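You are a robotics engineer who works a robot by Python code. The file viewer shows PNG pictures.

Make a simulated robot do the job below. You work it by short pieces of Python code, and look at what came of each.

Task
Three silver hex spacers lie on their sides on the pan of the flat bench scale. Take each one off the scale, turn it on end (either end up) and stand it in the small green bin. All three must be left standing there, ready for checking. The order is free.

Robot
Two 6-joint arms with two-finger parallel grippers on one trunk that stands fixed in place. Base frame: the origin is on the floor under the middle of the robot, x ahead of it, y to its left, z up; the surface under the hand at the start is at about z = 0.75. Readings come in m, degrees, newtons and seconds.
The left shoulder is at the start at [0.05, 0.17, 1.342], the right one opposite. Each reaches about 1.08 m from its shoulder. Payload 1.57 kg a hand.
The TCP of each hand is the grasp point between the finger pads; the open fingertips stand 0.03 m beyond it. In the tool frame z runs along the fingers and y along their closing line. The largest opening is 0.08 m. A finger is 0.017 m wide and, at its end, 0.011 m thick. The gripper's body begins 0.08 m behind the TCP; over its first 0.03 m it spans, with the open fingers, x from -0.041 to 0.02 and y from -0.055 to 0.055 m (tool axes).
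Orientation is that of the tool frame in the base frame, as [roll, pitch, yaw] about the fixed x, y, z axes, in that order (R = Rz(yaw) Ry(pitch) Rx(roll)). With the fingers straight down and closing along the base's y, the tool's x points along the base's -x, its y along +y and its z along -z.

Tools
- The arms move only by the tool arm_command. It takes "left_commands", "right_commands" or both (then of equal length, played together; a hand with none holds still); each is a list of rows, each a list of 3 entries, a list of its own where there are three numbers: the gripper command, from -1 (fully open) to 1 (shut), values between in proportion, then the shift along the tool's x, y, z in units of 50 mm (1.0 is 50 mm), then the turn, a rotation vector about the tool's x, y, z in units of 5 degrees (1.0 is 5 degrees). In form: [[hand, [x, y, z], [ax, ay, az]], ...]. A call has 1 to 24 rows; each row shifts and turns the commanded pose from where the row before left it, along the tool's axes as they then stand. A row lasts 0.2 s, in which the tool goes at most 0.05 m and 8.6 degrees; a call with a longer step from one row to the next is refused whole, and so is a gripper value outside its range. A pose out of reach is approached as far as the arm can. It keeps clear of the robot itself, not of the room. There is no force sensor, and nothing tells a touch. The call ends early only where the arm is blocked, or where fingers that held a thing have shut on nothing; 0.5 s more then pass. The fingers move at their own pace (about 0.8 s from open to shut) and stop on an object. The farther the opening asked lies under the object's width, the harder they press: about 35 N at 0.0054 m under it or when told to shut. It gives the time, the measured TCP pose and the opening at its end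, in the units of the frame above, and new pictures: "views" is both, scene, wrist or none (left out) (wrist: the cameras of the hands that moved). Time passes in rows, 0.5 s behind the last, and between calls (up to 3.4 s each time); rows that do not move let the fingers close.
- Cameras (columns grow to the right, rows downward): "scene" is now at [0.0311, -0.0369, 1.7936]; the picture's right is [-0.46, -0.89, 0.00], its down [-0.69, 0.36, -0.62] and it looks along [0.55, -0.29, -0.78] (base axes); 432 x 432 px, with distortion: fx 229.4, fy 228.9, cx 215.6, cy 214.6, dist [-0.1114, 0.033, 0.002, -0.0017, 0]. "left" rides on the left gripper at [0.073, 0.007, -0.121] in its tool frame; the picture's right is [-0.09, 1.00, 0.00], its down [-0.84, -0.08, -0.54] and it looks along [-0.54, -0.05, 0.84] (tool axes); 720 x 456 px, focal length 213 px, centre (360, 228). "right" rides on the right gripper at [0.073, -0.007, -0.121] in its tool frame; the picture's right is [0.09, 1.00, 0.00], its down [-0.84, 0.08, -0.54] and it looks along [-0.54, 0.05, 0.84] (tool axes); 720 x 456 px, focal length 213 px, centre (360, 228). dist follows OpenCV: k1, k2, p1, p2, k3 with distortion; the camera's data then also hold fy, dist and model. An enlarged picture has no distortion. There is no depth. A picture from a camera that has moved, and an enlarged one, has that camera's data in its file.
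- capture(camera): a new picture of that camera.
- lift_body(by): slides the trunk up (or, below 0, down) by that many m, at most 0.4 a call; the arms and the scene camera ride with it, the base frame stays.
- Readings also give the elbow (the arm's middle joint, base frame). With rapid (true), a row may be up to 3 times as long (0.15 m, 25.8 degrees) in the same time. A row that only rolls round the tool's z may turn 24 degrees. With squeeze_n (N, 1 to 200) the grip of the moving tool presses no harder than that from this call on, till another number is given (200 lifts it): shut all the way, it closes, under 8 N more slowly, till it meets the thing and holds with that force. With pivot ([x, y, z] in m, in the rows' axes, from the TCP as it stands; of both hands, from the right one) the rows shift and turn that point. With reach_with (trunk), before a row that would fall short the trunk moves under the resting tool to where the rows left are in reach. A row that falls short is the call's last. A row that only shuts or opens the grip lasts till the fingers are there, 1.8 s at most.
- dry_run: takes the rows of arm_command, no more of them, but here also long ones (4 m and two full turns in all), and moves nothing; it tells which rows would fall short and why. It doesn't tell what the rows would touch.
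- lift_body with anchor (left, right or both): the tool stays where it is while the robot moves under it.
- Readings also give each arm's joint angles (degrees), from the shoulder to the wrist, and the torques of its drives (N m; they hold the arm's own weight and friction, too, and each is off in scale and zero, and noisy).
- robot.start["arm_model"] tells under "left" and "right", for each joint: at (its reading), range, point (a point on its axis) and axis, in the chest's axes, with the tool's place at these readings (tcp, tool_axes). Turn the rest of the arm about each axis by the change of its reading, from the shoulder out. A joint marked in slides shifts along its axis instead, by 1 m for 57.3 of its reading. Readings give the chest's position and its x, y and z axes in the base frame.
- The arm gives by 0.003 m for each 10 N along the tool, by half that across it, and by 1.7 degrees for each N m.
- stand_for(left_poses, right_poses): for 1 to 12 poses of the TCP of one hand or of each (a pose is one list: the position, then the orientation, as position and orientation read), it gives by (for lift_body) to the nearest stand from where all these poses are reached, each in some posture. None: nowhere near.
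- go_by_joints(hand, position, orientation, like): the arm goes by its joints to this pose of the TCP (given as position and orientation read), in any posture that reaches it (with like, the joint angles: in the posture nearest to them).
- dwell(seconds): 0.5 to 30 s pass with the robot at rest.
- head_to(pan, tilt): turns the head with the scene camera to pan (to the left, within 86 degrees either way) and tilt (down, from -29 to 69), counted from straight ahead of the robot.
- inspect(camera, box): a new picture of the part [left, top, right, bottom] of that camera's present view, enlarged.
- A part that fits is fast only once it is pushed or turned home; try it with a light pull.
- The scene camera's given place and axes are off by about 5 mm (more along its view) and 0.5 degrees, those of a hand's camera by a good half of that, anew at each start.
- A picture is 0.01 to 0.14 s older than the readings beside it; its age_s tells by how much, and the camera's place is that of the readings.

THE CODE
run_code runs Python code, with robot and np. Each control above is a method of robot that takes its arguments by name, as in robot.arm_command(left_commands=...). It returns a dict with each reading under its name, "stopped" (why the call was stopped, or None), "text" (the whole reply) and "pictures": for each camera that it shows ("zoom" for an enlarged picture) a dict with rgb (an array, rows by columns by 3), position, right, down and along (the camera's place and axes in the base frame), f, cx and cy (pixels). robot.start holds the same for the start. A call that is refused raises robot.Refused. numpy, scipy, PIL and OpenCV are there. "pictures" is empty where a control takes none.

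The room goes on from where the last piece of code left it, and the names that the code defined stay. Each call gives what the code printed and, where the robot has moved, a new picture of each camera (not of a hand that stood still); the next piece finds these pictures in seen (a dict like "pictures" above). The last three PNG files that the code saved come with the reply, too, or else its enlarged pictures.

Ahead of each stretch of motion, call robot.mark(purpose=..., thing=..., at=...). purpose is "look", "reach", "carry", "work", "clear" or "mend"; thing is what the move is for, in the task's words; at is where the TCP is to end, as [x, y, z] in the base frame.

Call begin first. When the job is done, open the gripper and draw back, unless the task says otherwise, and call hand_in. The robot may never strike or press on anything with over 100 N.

Request:
begin()

```text
The code runs in /workdir/runs/start0.
t: 0.0
left_position: [0.6912, 0.1561, 1.1199]
left_orientation: [180.0, -0.1, 180.0]
left_grip_width: 0.0801
left_joint angles: [-1.2, 0.0, 6.4, 7.3, 0.0, -90.0, 1.3]
left_joint torques: [-0.06, 0.01, -0.09, -0.22, -0.03, -0.03, 0.0]
left_elbow: [0.5903, 0.1589, 1.3417]
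right_position: [0.5004, -0.4236, 1.1206]
right_orientation: [-179.9, 0.0, -179.9]
right_grip_width: 0.0799
right_joint angles: [29.4, 0.0, 2.9, 3.7, 0.0, -89.9, -29.4]
right_joint torques: [-0.05, 0.01, -0.32, -0.06, -0.02, -0.03, 0.01]
right_elbow: [0.4124, -0.3732, 1.3396]
trunk travel left (down, up): [-0.847, 0.123]
chest position: [0.0017, -0.0006, 1.3415]
chest axes: [[1.0, 0.0002, -0.0012], [-0.0002, 1.0, 0.0004], [0.0012, -0.0004, 1.0]]
head pan, tilt: [-27.7, 51.5]
at 0 s; pictures: scene, right, left
```

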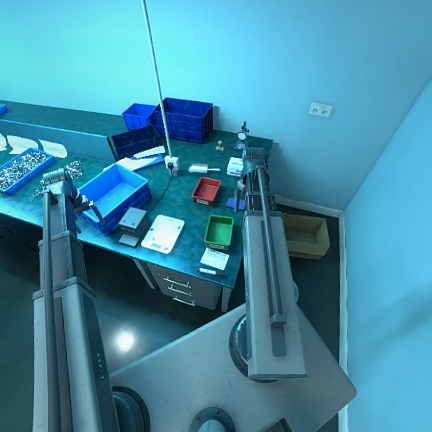

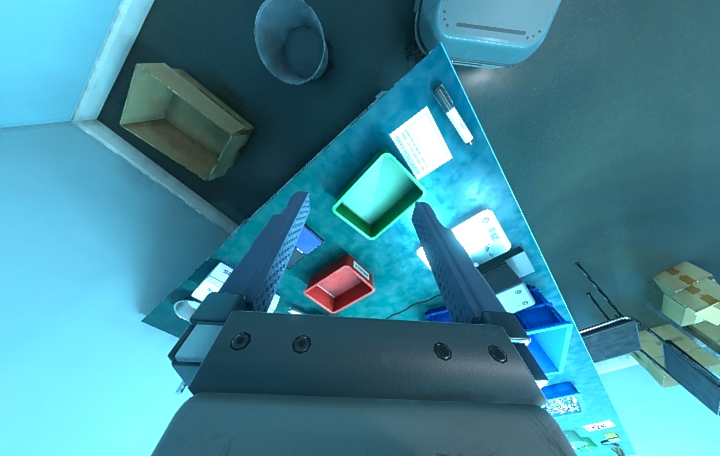

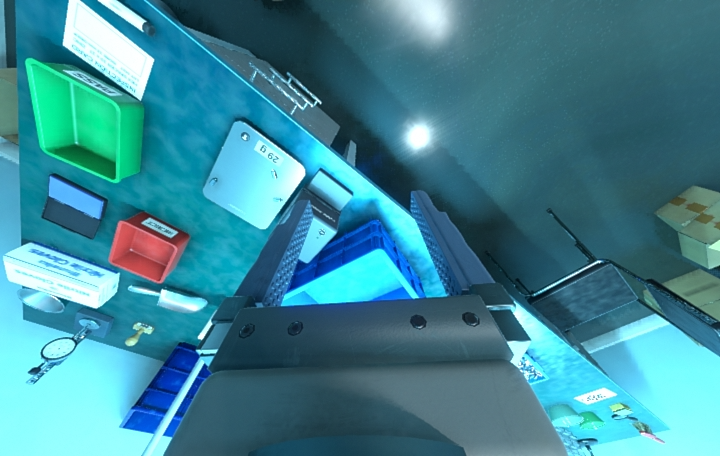

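```python
import json
print(robot.start.keys())
print(json.dumps(robot.start['arm_model'],default=lambda o:np.array(o).tolist()))
for k,p in robot.start['pictures'].items():
    print(k,{a:(b if a!='rgb' else b.shape) for a,b in p.items()})
a=robot.inspect(camera='scene',box=[130,200,202,272])
b=robot.inspect(camera='left',box=[190,110,320,240])
c=robot.inspect(camera='scene',box=[180,195,252,267])
print(a['text'])
print({k:(v if k!='rgb' else v.shape) for k,v in a['pictures']['zoom'].items()})
```

```text
dict_keys(['stopped', 'text', 't', 'left_position', 'left_orientation', 'left_grip_width', 'left_joint angles', 'left_joint torques', 'left_elbow', 'right_position', 'right_orientation', 'right_grip_width', 'right_joint angles', 'right_joint torques', 'right_elbow', 'trunk travel left (down, up)', 'chest position', 'chest axes', 'head pan, tilt', 'pictures', 'arm_model'])
{"left": {"at": [-1.25, 0.0, 6.42, 7.33, 0.0, -89.99, 1.26], "range": [[-107.0, 107.0], [0.0, 0.0], [0.0, 14.0], [0.0, 14.0], [-164.0, 164.0], [-115.0, 115.0], [-172.0, 172.0]], "point": [[0.0485, 0.1705, -0.1093], [0.0484, 0.1705, 0.0007], [0.4403, 0.162, 0.0012], [0.5883, 0.1588, 0.0014], [0.5883, 0.1588, 0.0014], [0.6882, 0.1566, 0.0015], [0.6883, 0.1566, -0.0635]], "axis": [[-0.0012, 0.0004, 1.0], [0.0, 0.0, 0.0], [0.9998, -0.0217, 0.0012], [0.9998, -0.0217, 0.0012], [-0.9998, 0.0217, -0.0012], [-0.0217, -0.9998, 0.0003], [-0.0014, 0.0003, 1.0]], "slides": [false, false, true, true, false, false, false], "tcp": [0.6885, 0.1565, -0.2185], "tool_axes": [[-1.0, -0.0002, -0.0014], [-0.0002, 1.0, -0.0003], [0.0014, -0.0003, -1.0]]}, "right": {"at": [29.35, 0.01, 2.87, 3.72, 0.01, -89.94, -29.37], "range": [[-107.0, 107.0], [0.0, 0.0], [0.0, 14.0], [0.0, 14.0], [-164.0, 164.0], [-115.0, 115.0], [-172.0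, 172.0]], "point": [[0.0485, -0.1695, -0.1092], [0.0484, -0.1695, 0.0008], [0.336, -0.3312, 0.0013], [0.41, -0.3728, 0.0014], [0.41, -0.3728, 0.0014], [0.4971, -0.4218, 0.0015], [0.4973, -0.4219, -0.0635]], "axis": [[0.0012, -0.0004, -1.0], [0.0, 0.0, 0.0], [0.8716, -0.4902, 0.0013], [0.8716, -0.4902, 0.0013], [0.8716, -0.4902, 0.0013], [-0.4902, -0.8716, -0.0004], [0.0022, -0.0008, -1.0]], "slides": [false, false, true, true, false, false, false], "tcp": [0.4976, -0.422, -0.2185], "tool_axes": [[-1.0, -0.0003, -0.0022], [-0.0003, 1.0, -0.0009], [0.0022, -0.0008, -1.0]]}}
scene {'position': array([ 0.0311, -0.0369,  1.7936]), 'right': array([-4.641e-01, -8.858e-01,  2.000e-04]), 'down': array([-0.6937,  0.3633, -0.622 ]), 'along': array([ 0.5508, -0.2888, -0.7831]), 'f': 229.4, 'cx': 215.6, 'cy': 214.6, 'fy': 228.9, 'dist': array([-0.1114,  0.033 ,  0.002 , -0.0017,  0.    ]), 'model': 'radial', 'age_s': 0.046, 'rgb': (432, 432, 3)}
right {'position': array([ 0.4268, -0.43  ,  1.241 ]), 'right': array([-0.093 ,  0.9957, -0.0012]), 'down': array([0.8368, 0.0788, 0.5419]), 'along': array([ 0.5396,  0.0493, -0.8405]), 'f': 213.0, 'cx': 360.0, 'cy': 228.0, 'age_s': 0.05, 'rgb': (456, 720, 3)}
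left {'position': array([0.618 , 0.1623, 1.2418]), 'right': array([0.0919, 0.9958, 0.0012]), 'down': array([ 0.8373, -0.0779,  0.5411]), 'along': array([ 0.5388, -0.0487, -0.841 ]), 'f': 213.0, 'cx': 360.0, 'cy': 228.0, 'age_s': 0.043, 'rgb': (456, 720, 3)}
5.87 times; it has an f, cx and cy of its own
{'position': array([ 0.0311, -0.0369,  1.7936]), 'right': array([-4.641e-01, -8.858e-01,  2.000e-04]), 'down': array([-0.6937,  0.3633, -0.622 ]), 'along': array([ 0.5508, -0.2888, -0.7831]), 'f': 1347.1, 'cx': 511.9, 'cy': 87.5, 'age_s': 0.046, 'rgb': (432, 432, 3)}
at 0 s; pictures: 002_zoom.png, 003_zoom.png, 004_zoom.png
```

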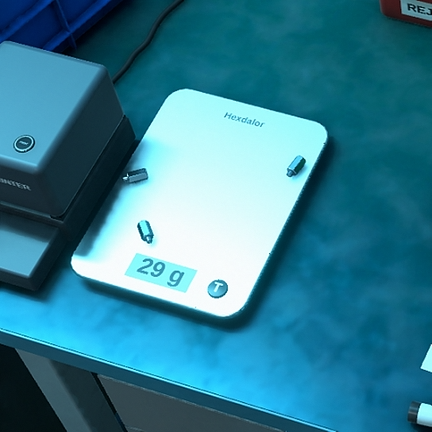

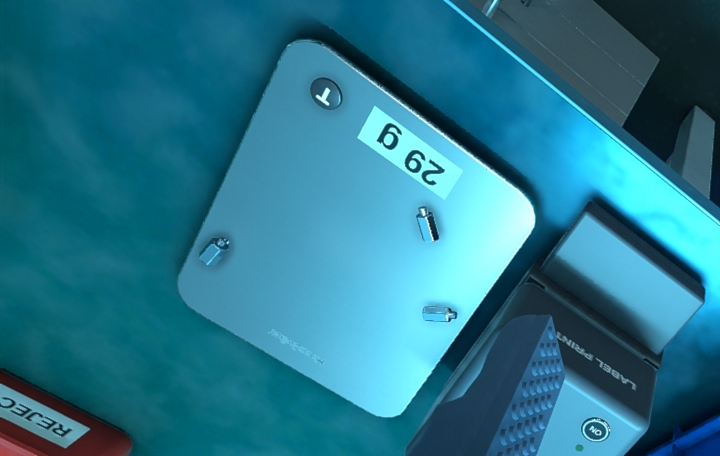

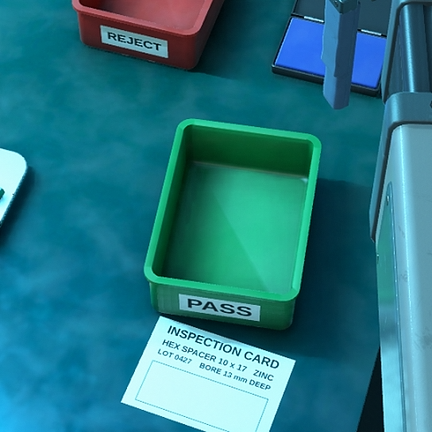

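```python
from PIL import Image
import cv2
from scipy.spatial.transform import Rotation as Rot
Z={}
def zoom(cam,box,name):
    r=robot.inspect(camera=cam,box=box); p=r['pictures']['zoom']; Z[name]=p
    return p
def ray(p,u,v):
    d=p['along']+p['right']*(u-p['cx'])/p['f']+p['down']*(v-p['cy'])/p['f']
    return d/np.linalg.norm(d)
def onz(p,u,v,z):
    d=ray(p,u,v); return p['position']+d*(z-p['position'][2])/d[2]
def proj(p,X):
    d=np.asarray(X)-p['position']; w=d@p['along']
    return np.stack([p['cx']+p['f']*(d@p['right'])/w,p['cy']+p['f']*(d@p['down'])/w],-1)
def tri(obs):
    A=np.zeros((3,3));b=np.zeros(3)
    for p,u,v in obs:
        d=ray(p,u,v);M=np.eye(3)-np.outer(d,d);A+=M;b+=M@p['position']
    X=np.linalg.solve(A,b)
    return X,[np.round(np.linalg.norm(np.cross(X-p['position'],ray(p,u,v))),4) for p,u,v in obs]
np.set_printoptions(precision=4,suppress=True)
Z['s0']=a['pictures']['zoom'];Z['l0']=b['pictures']['zoom'];Z['sb']=c['pictures']['zoom']
zoom('left',[230,150,305,215],'l1')
zoom('left',[10,40,180,200],'lb')
zoom('right',[315,140,440,250],'rb')
for k in Z: print(k,Z[k]['rgb'].shape,Z[k]['f'])
```

```text
s0 (432, 432, 3) 1347.1
l0 (456, 720, 3) 747.2
sb (432, 432, 3) 1365.4
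l1 (456, 720, 3) 1494.5
lb (456, 720, 3) 607.1
rb (456, 720, 3) 883.1
at 0 s; pictures: 005_zoom.png, 006_zoom.png, 007_zoom.png
```

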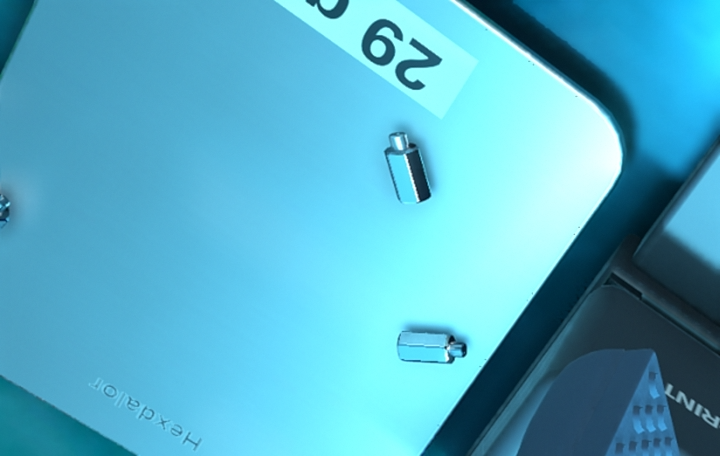

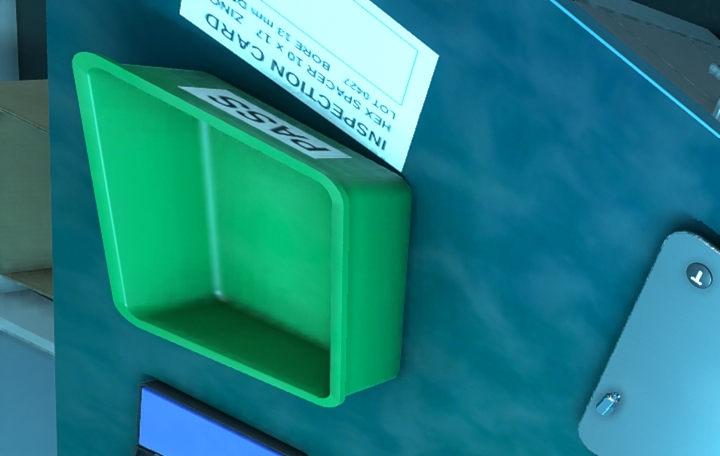

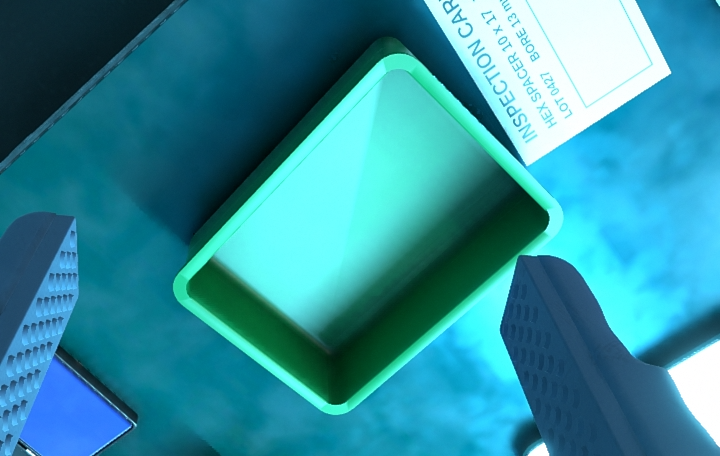

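```python
print('card',tri([(Z['sb'],161,316),(Z['lb'],402,171),(Z['rb'],527,165)]))
print('card',tri([(Z['sb'],122,402),(Z['lb'],438,56),(Z['rb'],671,72)]))
print('card lr',tri([(Z['lb'],402,171),(Z['rb'],527,165)]),tri([(Z['lb'],438,56),(Z['rb'],671,72)]))
rim=[]
for n,s,l,r in [('NR',(296,298),(76,54),(394,55)),('NL',(146,277),(344,189),(562,217)),('FL',(180,121),(340,405),(340,414)),('FR',(319,138),(120,315),(175,290))]:
    X=tri([(Z['sb'],*s),(Z['lb'],*l),(Z['rb'],*r)]);print(n,X);rim.append(X[0])
print('T',tri([(Z['s0'],217,288),(Z['l0'],326,93)]))
for n,s,l in [('A',(296,165),(212,252)),('B',(145,230),(428,227)),('C',(138,175),(435,314))]:
    print(n,tri([(Z['s0'],*s),(Z['l0'],*l)]))
for n,s,l in [('dispNL',(125,276),(462,171)),('dispNR',(188,292),(374,106)),('dispFR',(197,270),(357,138)),('dispFL',(136,253),(446,199))]:
    print(n,tri([(Z['s0'],*s),(Z['l0'],*l)]))
zoom('scene',[100,150,260,310],'sw')
zoom('right',[400,180,560,330],'rs')
zoom('left',[200,160,240,200],'lA')
```

```text
card (array([ 0.5931, -0.2766,  0.7447]), [np.float64(0.003), np.float64(0.0017), np.float64(0.002)])
card (array([ 0.5341, -0.211 ,  0.7455]), [np.float64(0.0028), np.float64(0.0014), np.float64(0.002)])
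card lr (array([ 0.5936, -0.2746,  0.7448]), [np.float64(0.0006), np.float64(0.0006)]) (array([ 0.5348, -0.2092,  0.7459]), [np.float64(0.0005), np.float64(0.0005)])
NR (array([ 0.5251, -0.3715,  0.8034]), [np.float64(0.0025), np.float64(0.0009), np.float64(0.0021)])
NL (array([ 0.6014, -0.2689,  0.802 ]), [np.float64(0.0028), np.float64(0.0016), np.float64(0.0017)])
FL (array([ 0.7368, -0.3701,  0.8041]), [np.float64(0.0024), np.float64(0.0034), np.float64(0.0026)])
FR (array([ 0.6601, -0.4728,  0.8058]), [np.float64(0.0027), np.float64(0.0023), np.float64(0.0028)])
T (array([ 0.6764, -0.0843,  0.7631]), [np.float64(0.0009), np.float64(0.0009)])
A (array([ 0.7639, -0.1944,  0.7673]), [np.float64(0.0006), np.float64(0.0006)])
B (array([ 0.761 , -0.0474,  0.7663]), [np.float64(0.0008), np.float64(0.0008)])
C (array([ 0.8212, -0.0608,  0.7676]), [np.float64(0.0004), np.float64(0.0004)])
dispNL (array([ 0.729 , -0.0173,  0.7589]), [np.float64(0.0001), np.float64(0.0001)])
dispNR (array([ 0.6869, -0.0604,  0.7589]), [np.float64(0.0012), np.float64(0.0012)])
dispFR (array([ 0.7031, -0.0753,  0.7619]), [np.float64(0.0004), np.float64(0.0004)])
dispFL (array([ 0.7457, -0.0328,  0.7603]), [np.float64(0.0008), np.float64(0.0008)])
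at 0 s; pictures: 008_zoom.png, 009_zoom.png, 010_zoom.png
```

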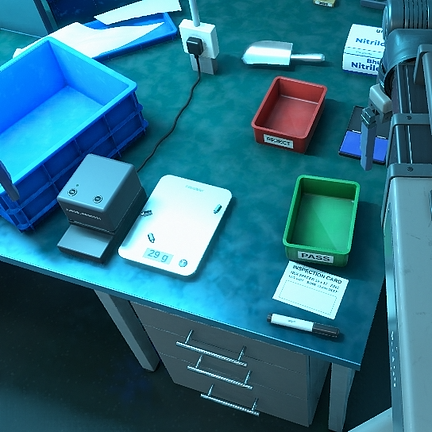

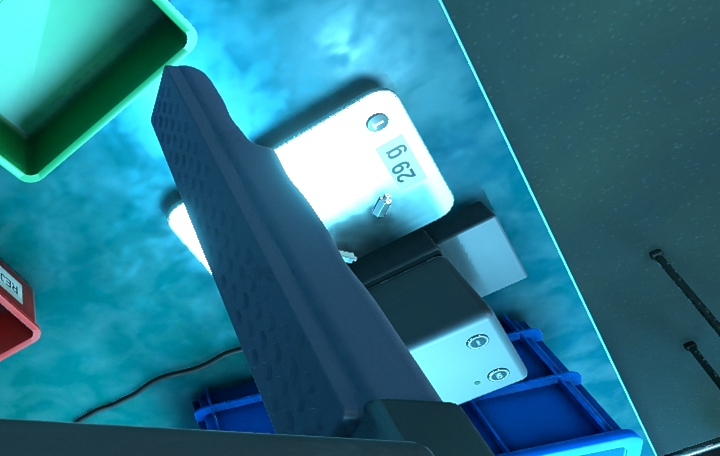

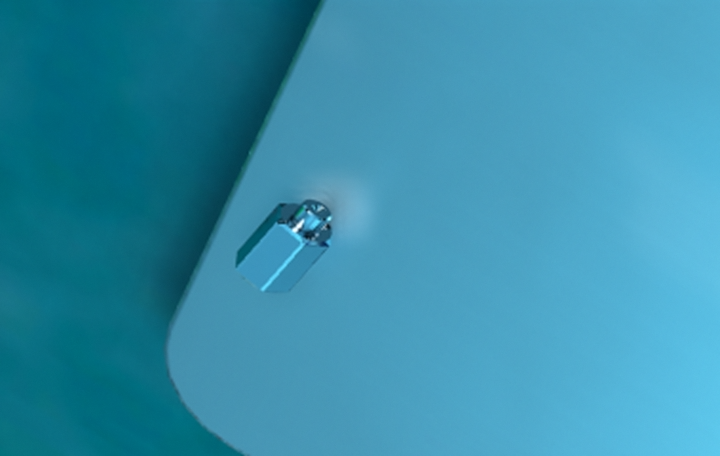

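```python
zoom('scene',[100,190,172,262],'sp')
zoom('scene',[215,140,287,212],'sg')
zoom('scene',[35,160,107,232],'sgl')
l=robot.start['pictures']['left'];r=robot.start['pictures']['right']
for uv in [(160,8),(250,85),(400,205),(520,320)]: print('edge l',onz(l,*uv,0.746))
for uv in [(441,43),(520,210),(570,315),(300,172),(142,320)]: print('edge r',onz(r,*uv,0.746))
for n,p,uvs in [('B','l1',[(414,200),(401,151),(398,135)]),('C','l1',[(399,346),(450,348),(466,350)]),('A','lA',[(260,271),(305,226),(317,212)])]:
    P=np.array([onz(Z[p],*uv,0.766) for uv in uvs]);d=P[2]-P[0]
    print(n,P,np.linalg.norm(P[1]-P[0]),np.linalg.norm(d),np.degrees(np.arctan2(d[1],d[0])))
for uv in [(293,32),(547,200),(397,425),(168,292)]: print('scale',onz(Z['l0'],*uv,0.761))
```

```text
edge l [ 0.4721 -0.1574  0.746 ]
edge l [ 0.5889 -0.0478  0.746 ]
edge l [0.8747 0.2432 0.746 ]
edge l [1.4107 0.7066 0.746 ]
edge r [ 0.3428 -0.2943  0.746 ]
edge r [0.6494 0.0111 0.746 ]
edge r [1.0569 0.4183 0.746 ]
edge r [ 0.601  -0.5569  0.746 ]
edge r [ 1.2416 -1.1953  0.746 ]
B [[ 0.7694 -0.0478  0.766 ]
 [ 0.753  -0.0469  0.766 ]
 [ 0.7478 -0.0463  0.766 ]] 0.0163972256696084 0.021611289094102367 176.02110229827792
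C [[ 0.8202 -0.0691  0.766 ]
 [ 0.8226 -0.0516  0.766 ]
 [ 0.8239 -0.0463  0.766 ]] 0.01761252392312158 0.023070234239206067 80.90115685254868
A [[ 0.768  -0.2007  0.766 ]
 [ 0.7596 -0.1871  0.766 ]
 [ 0.757  -0.1833  0.766 ]] 0.01595714539489115 0.020532208872729846 122.32477154519245
scale [ 0.6426 -0.0909  0.761 ]
scale [0.7516 0.0329 0.761 ]
scale [ 0.9125 -0.1212  0.761 ]
scale [ 0.7903 -0.2423  0.761 ]
at 0 s; pictures: 011_zoom.png, 012_zoom.png, 013_zoom.png
```

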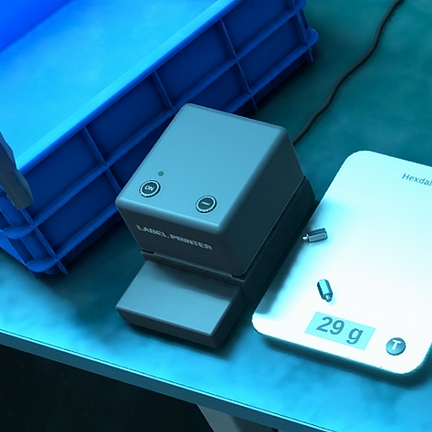

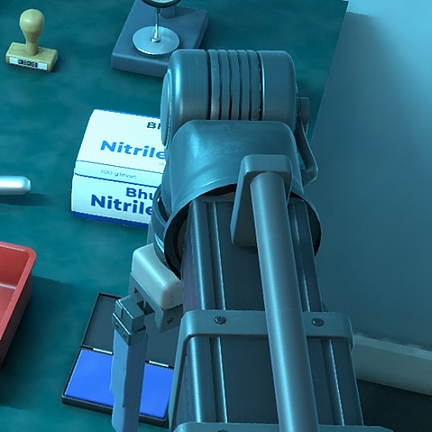

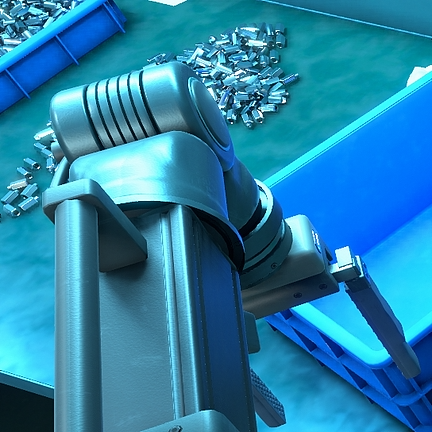

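```python
print(tri([(Z['sp'],149,188),(Z['rs'],498,375),(Z['l0'],596,431)]))
X,_=tri([(Z['sp'],205,203),(Z['rs'],477,341)]);print(X,_)
for uv in [(118,201),(219,227),(287,130),(187,103)]: print(onz(Z['sp'],*uv,X[2]-0.002))
zoom('right',[250,170,470,310],'rf')
zoom('right',[395,190,475,270],'rf2')
zoom('right',[255,180,335,260],'rf3')
```

```text
(array([0.8639, 0.0582, 0.8664]), [np.float64(0.002), np.float64(0.002), np.float64(0.0014)])
[0.8231 0.0173 0.8678] [np.float64(0.0009), np.float64(0.0009)]
[0.8609 0.0841 0.8658]
[0.7928 0.0136 0.8658]
[ 0.8703 -0.0702  0.8658]
[0.9446 0.002  0.8658]
at 0 s; pictures: 014_zoom.png, 015_zoom.png, 016_zoom.png
```

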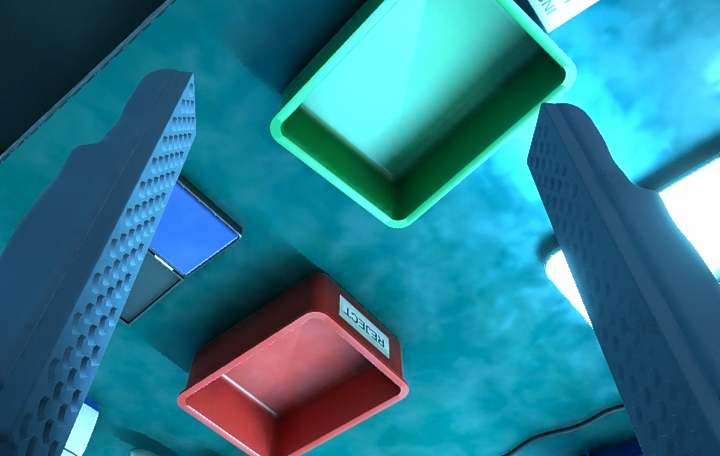

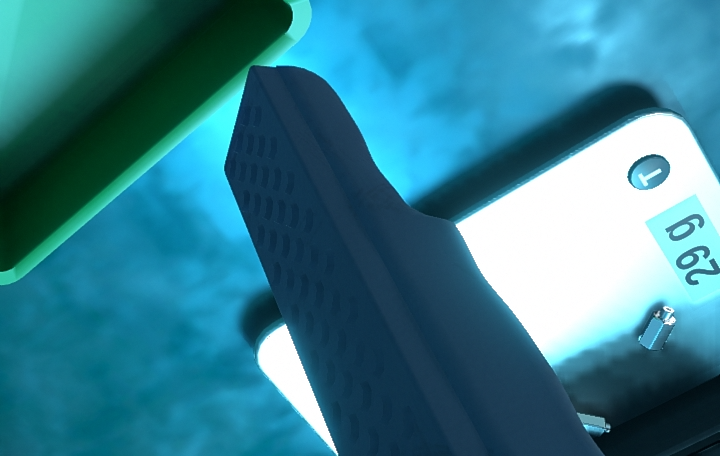

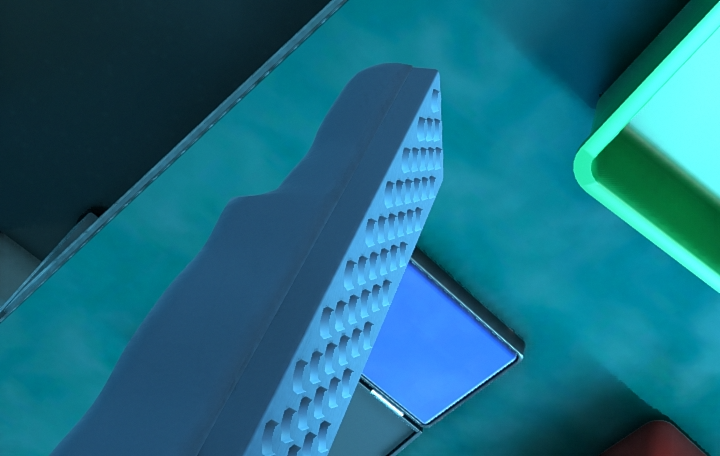

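```python
def Rof(o): return Rot.from_euler('xyz',o,degrees=True).as_matrix()
def Oof(R): return Rot.from_matrix(R).as_euler('xyz',degrees=True)
st=robot.start
P0=np.array(st['right_position']);R0=Rof(st['right_orientation'])
def totool(p,P,R):
    q=dict(p);q['position']=R.T@(p['position']-P)
    for k in('right','down','along'):q[k]=R.T@p[k]
    return q
def ony(p,u,v,y):
    d=ray(p,u,v); return p['position']+d*(y-p['position'][1])/d[1]
q=totool(Z['rf2'],P0,R0);print(q['position'],q['right'],q['down'],q['along'])
for uv in [(251,66),(224,170),(338,455),(446,455)]: print(ony(q,*uv,0.04))
q=totool(Z['rf3'],P0,R0)
for uv in [(439,70),(443,178),(325,455),(245,455)]: print(ony(q,*uv,-0.04))
def toolR(head,tilt,camup):
    # head: azimuth of the fingers' horizontal direction; tilt from vertical
    h=np.array([np.cos(np.radians(head)),np.sin(np.radians(head)),0]);t=np.radians(tilt);ez=np.array([0,0,1.])
    z=np.sin(t)*h-np.cos(t)*ez; x=(np.cos(t)*h+np.sin(t)*ez)*(1 if camup else -1)
    return np.stack([x,np.cross(z,x),z],1)
SH={'right':np.array([0.0502,-0.1701]),'left':np.array([0.0502,0.1699])}
def Rq(az,q5,q6,q7):
    # right arm
    B=np.diag([-1.,1,-1])
    return (Rot.from_euler('z',az,degrees=True)*Rot.from_euler('x',q5,degrees=True)*Rot.from_euler('y',-(q6+90),degrees=True)*Rot.from_euler('z',-q7,degrees=True)).as_matrix()@B
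def ik(P,R,hand='right'):
    W=P-0.22*R[:,2];d=W[:2]-SH[hand];az=np.degrees(np.arctan2(d[1],d[0]))
    M=Rot.from_euler('z',-az,degrees=True).as_matrix()@R@np.diag([-1.,1,-1])
    e=Rot.from_matrix(M).as_euler('XYZ',degrees=True)
    return np.array([az,np.linalg.norm(d),W[2],e[0],-e[1]-90,-e[2]])
print(ik(P0,R0))
for n,X,az in [('A',[.764,-.194,.766],122),('B',[.761,-.047,.766],176),('C',[.821,-.06,.766],81),('Cdown',[.821,-.06,.766],-99)]:
    for cu in (1,0):
        R=toolR(az+180,52,cu);print(n,cu,ik(np.array(X)-0.025*R[:,2],R))
bc=np.mean(rim,0);u=(rim[2]+rim[3]-rim[0]-rim[1]);print(bc,np.degrees(np.arctan2(u[1],u[0])),np.linalg.norm(u)/2,np.linalg.norm(rim[0]-rim[1]))
for cu in (1,0):
    R=toolR(-37,38,cu);print('bin',cu,ik(np.array([bc[0],bc[1],0.76])-0.025*R[:,2],R))
print(robot.dry_run(right_commands=[[-1,[0,0,4],[0,0,0]]])['text'])
print(robot.dry_run(right_commands=[[-1,[0,0,0.2],[0,0,0]]]*20)['text'])
```

```text
[ 0.0736 -0.0065 -0.1204] [ 0.0913  0.9959 -0.0005] [-0.8369  0.0764 -0.542 ] [-0.5397  0.0498  0.8404]
[0.0101 0.04   0.0195]
[-0.0053  0.04    0.0196]
[-0.0052  0.04   -0.0346]
[ 0.01    0.04   -0.0502]
[ 0.0037 -0.04    0.0341]
[-0.0129 -0.04    0.0338]
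[-0.0123 -0.04   -0.0265]
[ 0.0039 -0.04   -0.0448]
[-29.346    0.5165   1.3406  -0.0871 -89.9508 -29.446 ]
A 1 [  12.8801    0.6273    0.9168  -50.4126  -75.042  -102.048 ]
A 0 [ 12.8801   0.6273   0.9168 -50.4126 -75.042   77.952 ]
B 1 [  14.7639    0.5359    0.9168  -22.3779  -41.7438 -151.1098]
B 0 [ 14.7639   0.5359   0.9168 -22.3779 -41.7438  28.8902]
C 1 [  20.5818    0.8556    0.9168  -48.0638 -112.8931  -70.7362]
C 0 [  20.5818    0.8556    0.9168  -48.0638 -112.8931  109.2638]
Cdown 1 [ -6.21     0.745    0.9168  51.967  -87.8018  91.7185]
Cdown 0 [ -6.21     0.745    0.9168  51.967  -87.8018 -88.2815]
[ 0.6309 -0.3708  0.8038] -36.825602712846546 0.1689282036697381 0.12789948327883982
bin 1 [ -13.4364    0.4732    0.9531  -17.3453  -55.6445 -151.0372]
bin 0 [-13.4364   0.4732   0.9531 -17.3453 -55.6445  28.9628]
right hand would fall short: row 1 (row 1: the arm can't take that pose from this posture; short by 0.199 m and 0.0 degrees; the last pose is in reach with the trunk moved by -0.2 m; with reach_with the robot looks for a place from which the rows are in reach)
right hand would fall short: row 1, 2, 3, 4, 5, 6, 7, 8, 9, 10, 11, 12, 13, 14, 15, 16, 17, 18, 19, 20 (row 1: the arm can't take that pose from this posture; short by 0.01 m and 0.0 degrees; the last pose is in reach with the trunk moved by -0.2 m; with reach_with the robot looks for a place from which the rows are in reach)
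at 0 s; pictures: scene
```

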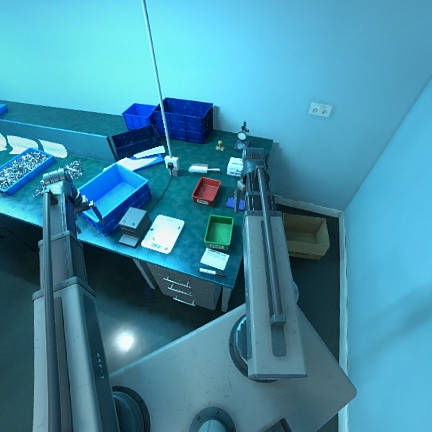

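```python
print({k:v for k,v in st.items() if k not in('pictures','arm_model','text')})
cur=dict(st)
LW=0.22
def pose(hand='right',s=None):
    s=s or cur
    return np.array(s[hand+'_position']),Rof(s[hand+'_orientation'])
def fk(q,hand='right'):
    R=Rq(q[0],q[3],q[4],q[5]);a=np.radians(q[0])
    W=np.array([SH[hand][0]+q[1]*np.cos(a),SH[hand][1]+q[1]*np.sin(a),q[2]])
    return W+LW*R[:,2],R
def gcmd(w): return float(np.clip(1-2*w/0.08,-1,1))
def prof(n):
    v=np.minimum(np.minimum(np.arange(n)+0.7,np.arange(n)[::-1]+0.7),2.5);return np.cumsum(v)/v.sum()
def torows(poses,gs):
    rows=[]
    for (P,R),(P2,R2),g in zip(poses[:-1],poses[1:],gs):
        rows.append([float(g),(R.T@(P2-P)/0.05).tolist(),(Rot.from_matrix(R.T@R2).as_rotvec(degrees=True)/5).tolist()])
    return rows
def plan(Pt,Rt,g0,g1,hand='right',n=None,nmin=2):
    q0=ik(*pose(hand),hand);q1=ik(Pt,Rt,hand);q1[2]=q0[2]
    for m in ([n] if n else range(nmin,49)):
        s=prof(m);poses=[fk(q0+(q1-q0)*t,hand) for t in np.r_[0,s]]
        rows=torows(poses,g0+(g1-g0)*s)
        if max(np.linalg.norm(r[1]) for r in rows)<0.9 and max(np.linalg.norm(r[2]) for r in rows)<1.69:break
    return rows,poses
def show(s):
    print({k:s[k] for k in ('t','stopped','right_position','right_orientation','right_grip_width','right_joint angles','right_joint torques','chest position') if k in s})
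TP=58.
def pickpose(bottom,az,sL,zL,t=TP):
    # bottom: xy of the end that will go down, az: direction from it to the other end
    R=toolR(az+180,t,1);a=np.array([np.cos(np.radians(az)),np.sin(np.radians(az))])
    L=np.r_[np.array(bottom[:2])+sL*a,zL]
    return L-R@np.array([-0.0085,0,0.03]),R
PA,RA=pickpose([0.768,-0.2007],122.3,0.013,0.762)
print(PA,ik(PA,RA))
rr,pp=plan(PA,RA,-1,gcmd(0.03));print(len(rr))
RL=toolR(-59,50,0);PL=np.array([0.50,0.36,1.341])+LW*RL[:,2];print(ik(PL,RL,'left'))
lr,lp=plan(PL,RL,-1,-1,'left',n=len(rr))
print(np.array([p[0] for p in pp]));print(np.array([p[0] for p in lp])[[0,5,10,-1]])
print(robot.dry_run(right_commands=rr,left_commands=lr)['text'])
zoom('right',[380,100,465,185],'r_card0')
zoom('right',[455,205,520,265],'r_scale0')
zoom('left',[205,115,300,200],'l_scale0')
```

```text
{'stopped': None, 't': 0.0, 'left_position': [0.6912, 0.1561, 1.1199], 'left_orientation': [180.0, -0.1, 180.0], 'left_grip_width': 0.0801, 'left_joint angles': [-1.2, 0.0, 6.4, 7.3, 0.0, -90.0, 1.3], 'left_joint torques': [-0.06, 0.01, -0.09, -0.22, -0.03, -0.03, 0.0], 'left_elbow': [0.5903, 0.1589, 1.3417], 'right_position': [0.5004, -0.4236, 1.1206], 'right_orientation': [-179.9, 0.0, -179.9], 'right_grip_width': 0.0799, 'right_joint angles': [29.4, 0.0, 2.9, 3.7, 0.0, -89.9, -29.4], 'right_joint torques': [-0.05, 0.01, -0.32, -0.06, -0.02, -0.03, 0.01], 'right_elbow': [0.4124, -0.3732, 1.3396], 'trunk travel left (down, up)': [-0.847, 0.123], 'chest position': [0.0017, -0.0006, 1.3415], 'chest axes': [[1.0, 0.0002, -0.0012], [-0.0002, 1.0, 0.0004], [0.0012, -0.0004, 1.0]], 'head pan, tilt': [-27.7, 51.5]}
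[ 0.7499 -0.172   0.7851] [ 14.5558   0.6199   0.9017 -56.7319 -75.0214 -99.6241]
18
[ 22.9105   0.4883   1.341  -49.7176 -83.8116  84.7798]
[[ 0.5004 -0.4236  1.1206]
 [ 0.5044 -0.4222  1.1206]
 [ 0.5144 -0.4186  1.121 ]
 [ 0.5295 -0.4125  1.1224]
 [ 0.5452 -0.4054  1.1246]
 [ 0.5613 -0.397   1.1278]
 [ 0.5778 -0.3875  1.1318]
 [ 0.5947 -0.3765  1.1366]
 [ 0.6117 -0.364   1.1423]
 [ 0.6288 -0.3498  1.1488]
 [ 0.6459 -0.334   1.156 ]
 [ 0.6628 -0.3164  1.164 ]
 [ 0.6793 -0.2969  1.1726]
 [ 0.6953 -0.2756  1.1819]
 [ 0.7106 -0.2523  1.1918]
 [ 0.725  -0.227   1.2022]
 [ 0.7383 -0.1999  1.2131]
 [ 0.7466 -0.1803  1.2208]
 [ 0.7499 -0.172   1.224 ]]
[[0.6912 0.1561 1.1199]
 [0.6611 0.1736 1.1251]
 [0.6276 0.1909 1.146 ]
 [0.5868 0.2155 1.1985]]
every row is in reach
at 0 s; pictures: scene, 021_zoom.png, 022_zoom.png, 023_zoom.png
```

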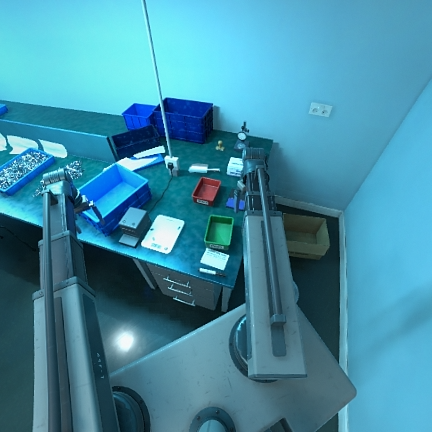

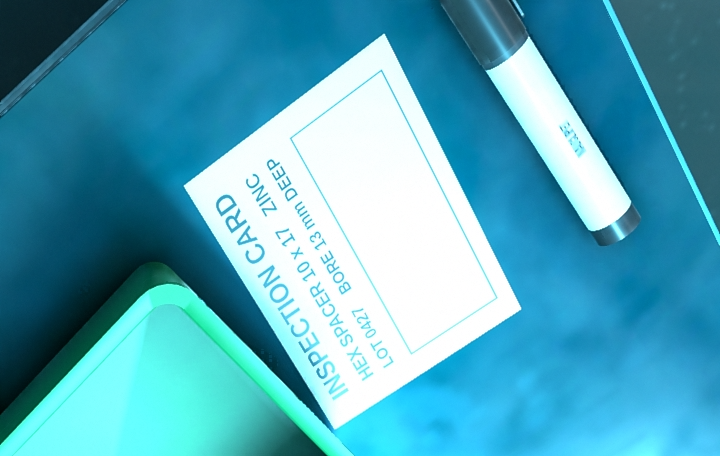

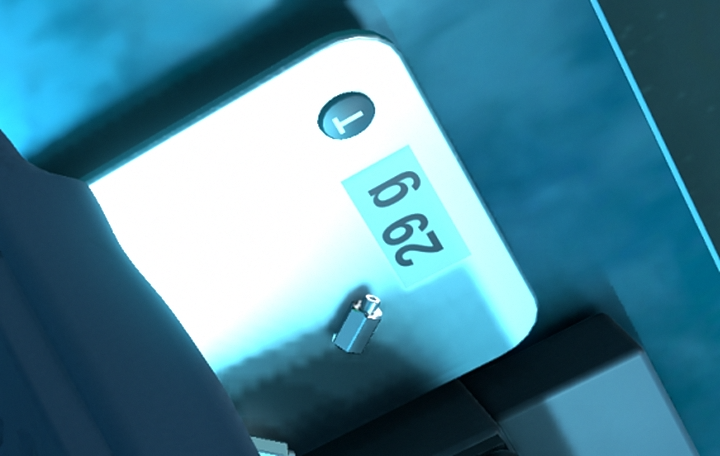

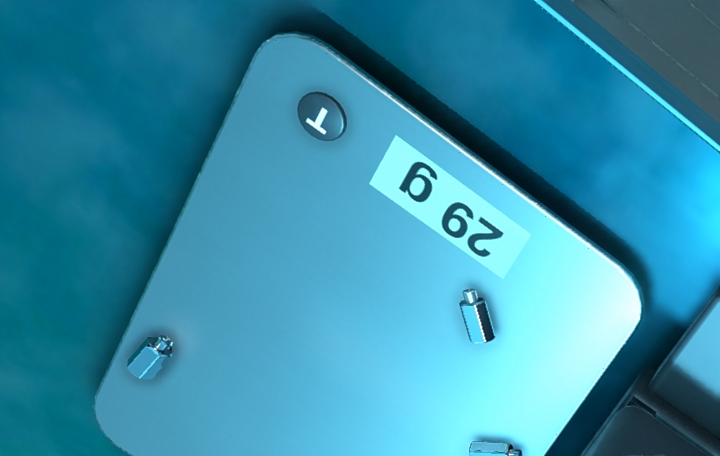

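```python
zoom('left',[55,0,165,105],'l_card0')
zoom('scene',[180,228,252,300],'s_card0')
LOG=[]
def upd(s,pic=True):
    global cur
    cur={**cur,**{k:v for k,v in s.items() if k!='pictures'}};show(s)
    p=robot.capture(camera='right')['pictures']['right'];LOG.append((dict(cur),p))
    q=totool(p,*pose());print('cam in tool',q['position'],q['along'])
    return p
LOG.append((dict(st),st['pictures']['right']))
robot.mark(purpose='reach',thing='first silver hex spacer on the scale',at=PA.tolist())
s=robot.arm_command(right_commands=rr,left_commands=lr);upd(s);print(s['text'])
if not s['stopped']:
    s=robot.lift_body(by=-0.30);upd(s);print(s['text'])
```

```text
{'t': 4.8, 'stopped': None, 'right_position': [0.7505, -0.1719, 1.2238], 'right_orientation': [180.0, -58.1, -57.9], 'right_grip_width': 0.0301, 'right_joint angles': [-14.6, 0.0, 5.9, 6.6, -56.9, -75.2, -99.4], 'right_joint torques': [0.08, 0.01, 0.48, -0.11, -0.89, 0.18, 0.03], 'chest position': [0.0016, 0.0004, 1.3412]}
cam in tool [ 0.0718 -0.0052 -0.1221] [-0.5405  0.0506  0.8398]
t: 4.8
left_position: [0.5843, 0.2159, 1.1991]
left_orientation: [-179.9, 50.1, 121.1]
left_grip_width: 0.0801
left_joint angles: [23.0, 0.0, 2.0, 2.9, 49.8, -83.9, -84.8]
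left_joint torques: [0.27, 0.02, -0.06, 0.02, 0.75, 0.06, -0.02]
left_elbow: [0.406, 0.3191, 1.3436]
right_position: [0.7505, -0.1719, 1.2238]
right_orientation: [180.0, -58.1, -57.9]
right_grip_width: 0.0301
right_joint angles: [-14.6, 0.0, 5.9, 6.6, -56.9, -75.2, -99.4]
right_joint torques: [0.08, 0.01, 0.48, -0.11, -0.89, 0.18, 0.03]
right_elbow: [0.5502, -0.0392, 1.3385]
left joints allow a turn about the tool's z of: [80.0, -250.0]
right joints allow a turn about the tool's z of: [270.0, -70.0]
trunk travel left (down, up): [-0.847, 0.123]
chest position: [0.0016, 0.0004, 1.3412]
chest axes: [[1.0, 0.0, -0.0011], [0.0, 1.0, -0.0004], [0.0011, 0.0004, 1.0]]
head pan, tilt: [-27.7, 51.5]
{'t': 8.5, 'stopped': None, 'right_position': [0.7494, -0.1723, 0.9247], 'right_orientation': [180.0, -58.1, -57.9], 'right_grip_width': 0.0301, 'right_joint angles': [-14.6, 0.0, 5.9, 6.6, -56.9, -75.2, -99.4], 'right_joint torques': [-0.39, -0.01, -0.41, -0.16, -0.87, 0.06, 0.02], 'chest position': [0.0015, 0.0006, 1.0422]}
cam in tool [ 0.0715 -0.0058 -0.122 ] [-0.5383  0.0515  0.8411]
t: 8.5
left_position: [0.585, 0.2157, 0.8994]
left_orientation: [179.9, 50.3, 120.9]
left_grip_width: 0.0801
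left_joint angles: [23.0, 0.0, 2.0, 2.9, 49.9, -83.8, -85.0]
left_joint torques: [-0.1, 0.03, 0.15, -0.05, 0.67, 0.05, 0.02]
left_elbow: [0.4038, 0.3188, 1.0397]
right_position: [0.7494, -0.1723, 0.9247]
right_orientation: [180.0, -58.1, -57.9]
right_grip_width: 0.0301
right_joint angles: [-14.6, 0.0, 5.9, 6.6, -56.9, -75.2, -99.4]
right_joint torques: [-0.39, -0.01, -0.41, -0.16, -0.87, 0.06, 0.02]
right_elbow: [0.5532, -0.0385, 1.0441]
trunk travel left (down, up): [-0.547, 0.423]
chest position: [0.0015, 0.0006, 1.0422]
chest axes: [[1.0, 0.0, -0.0012], [0.0, 1.0, -0.0004], [0.0012, 0.0004, 1.0]]
head pan, tilt: [-27.7, 51.5]
at 9 s; pictures: scene, right, left, 025_zoom.png, 026_zoom.png
```

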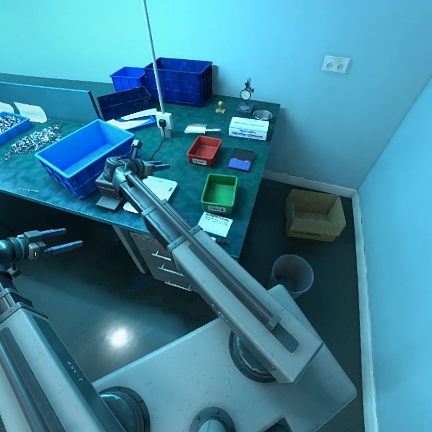

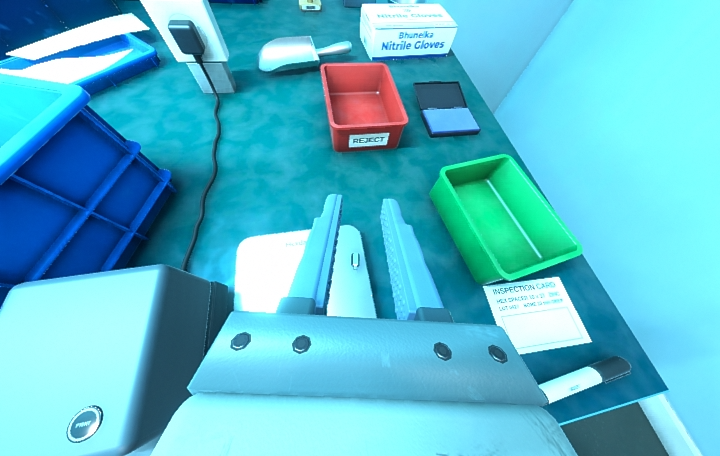

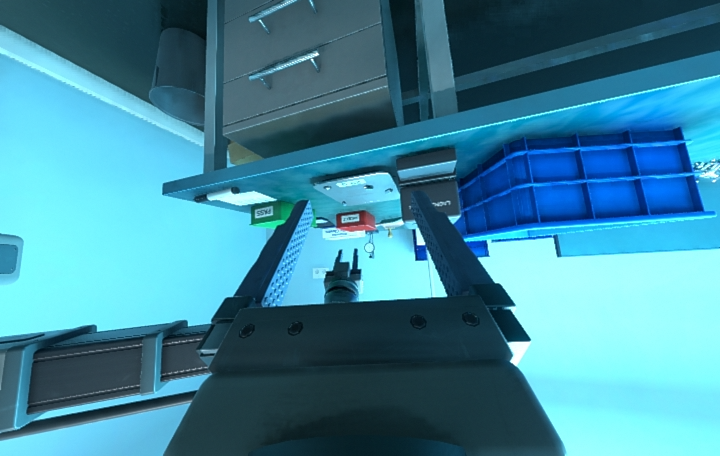

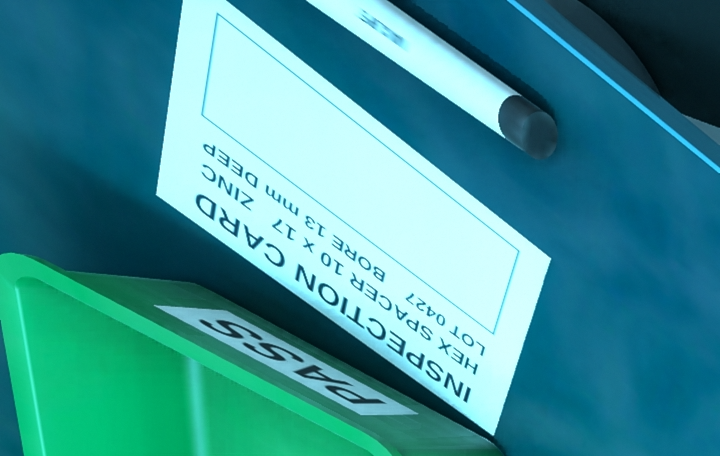

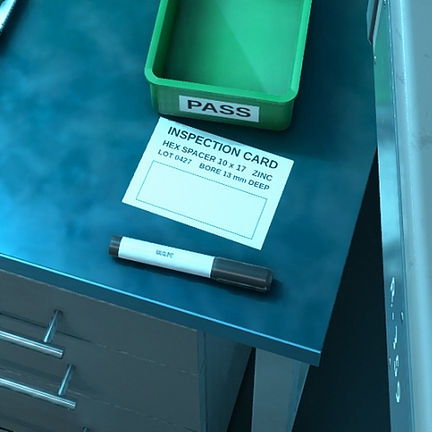

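```python
for s,p in LOG: print(s['right_position'],p['position'],p['along'],p['right'])
zoom('right',[475,270,600,360],'r_card1')
zoom('right',[318,185,408,280],'r_A1')
zoom('left',[300,165,420,285],'l_A1')
```

```text
[0.5004, -0.4236, 1.1206] [ 0.4268 -0.43    1.241 ] [ 0.5396  0.0493 -0.8405] [-0.093   0.9957 -0.0012]
[0.7505, -0.1719, 1.2238] [ 0.72   -0.1135  1.3493] [ 0.1842 -0.3889 -0.9027] [-0.8183 -0.5694  0.0783]
[0.7494, -0.1723, 0.9247] [ 0.7194 -0.1135  1.0499] [ 0.1847 -0.3913 -0.9015] [-0.8173 -0.5706  0.0802]
at 9 s; pictures: 032_zoom.png, 033_zoom.png, 034_zoom.png
```

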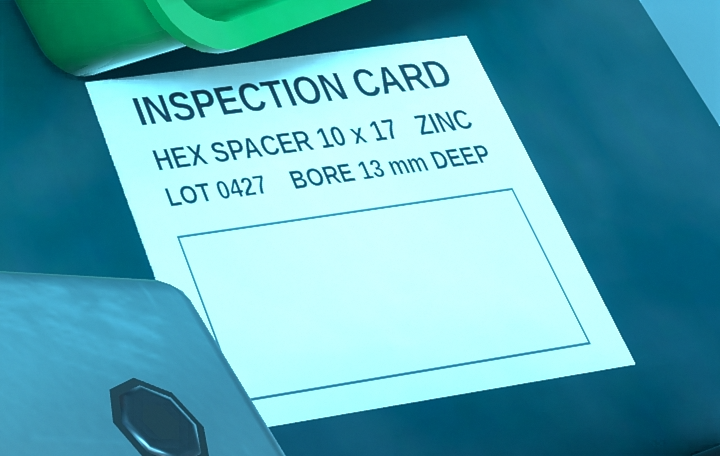

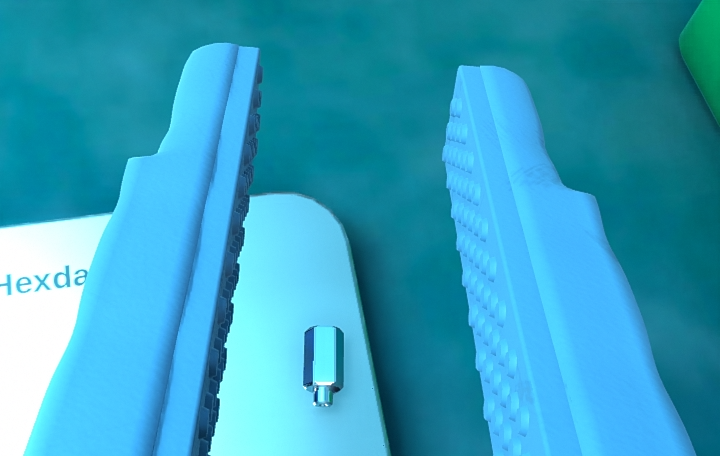

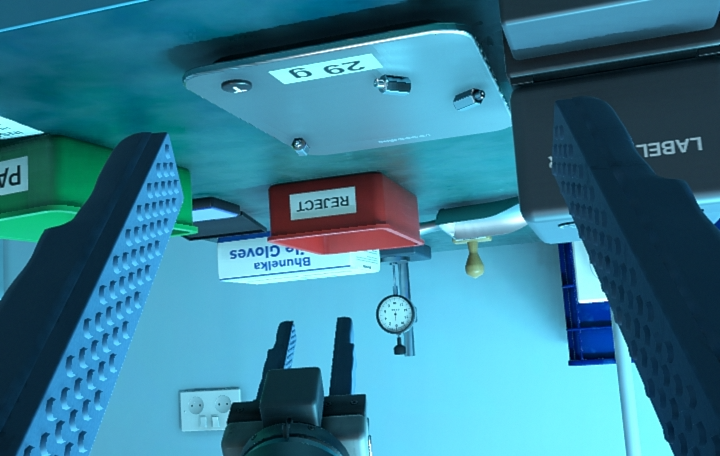

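```python
zoom('right',[335,240,375,280],'r_A1b')
zoom('right',[318,185,408,225],'r_f1')
zoom('scene',[98,135,178,215],'s_hand')
```

```text
at 9 s; pictures: 035_zoom.png, 036_zoom.png, 037_zoom.png
```

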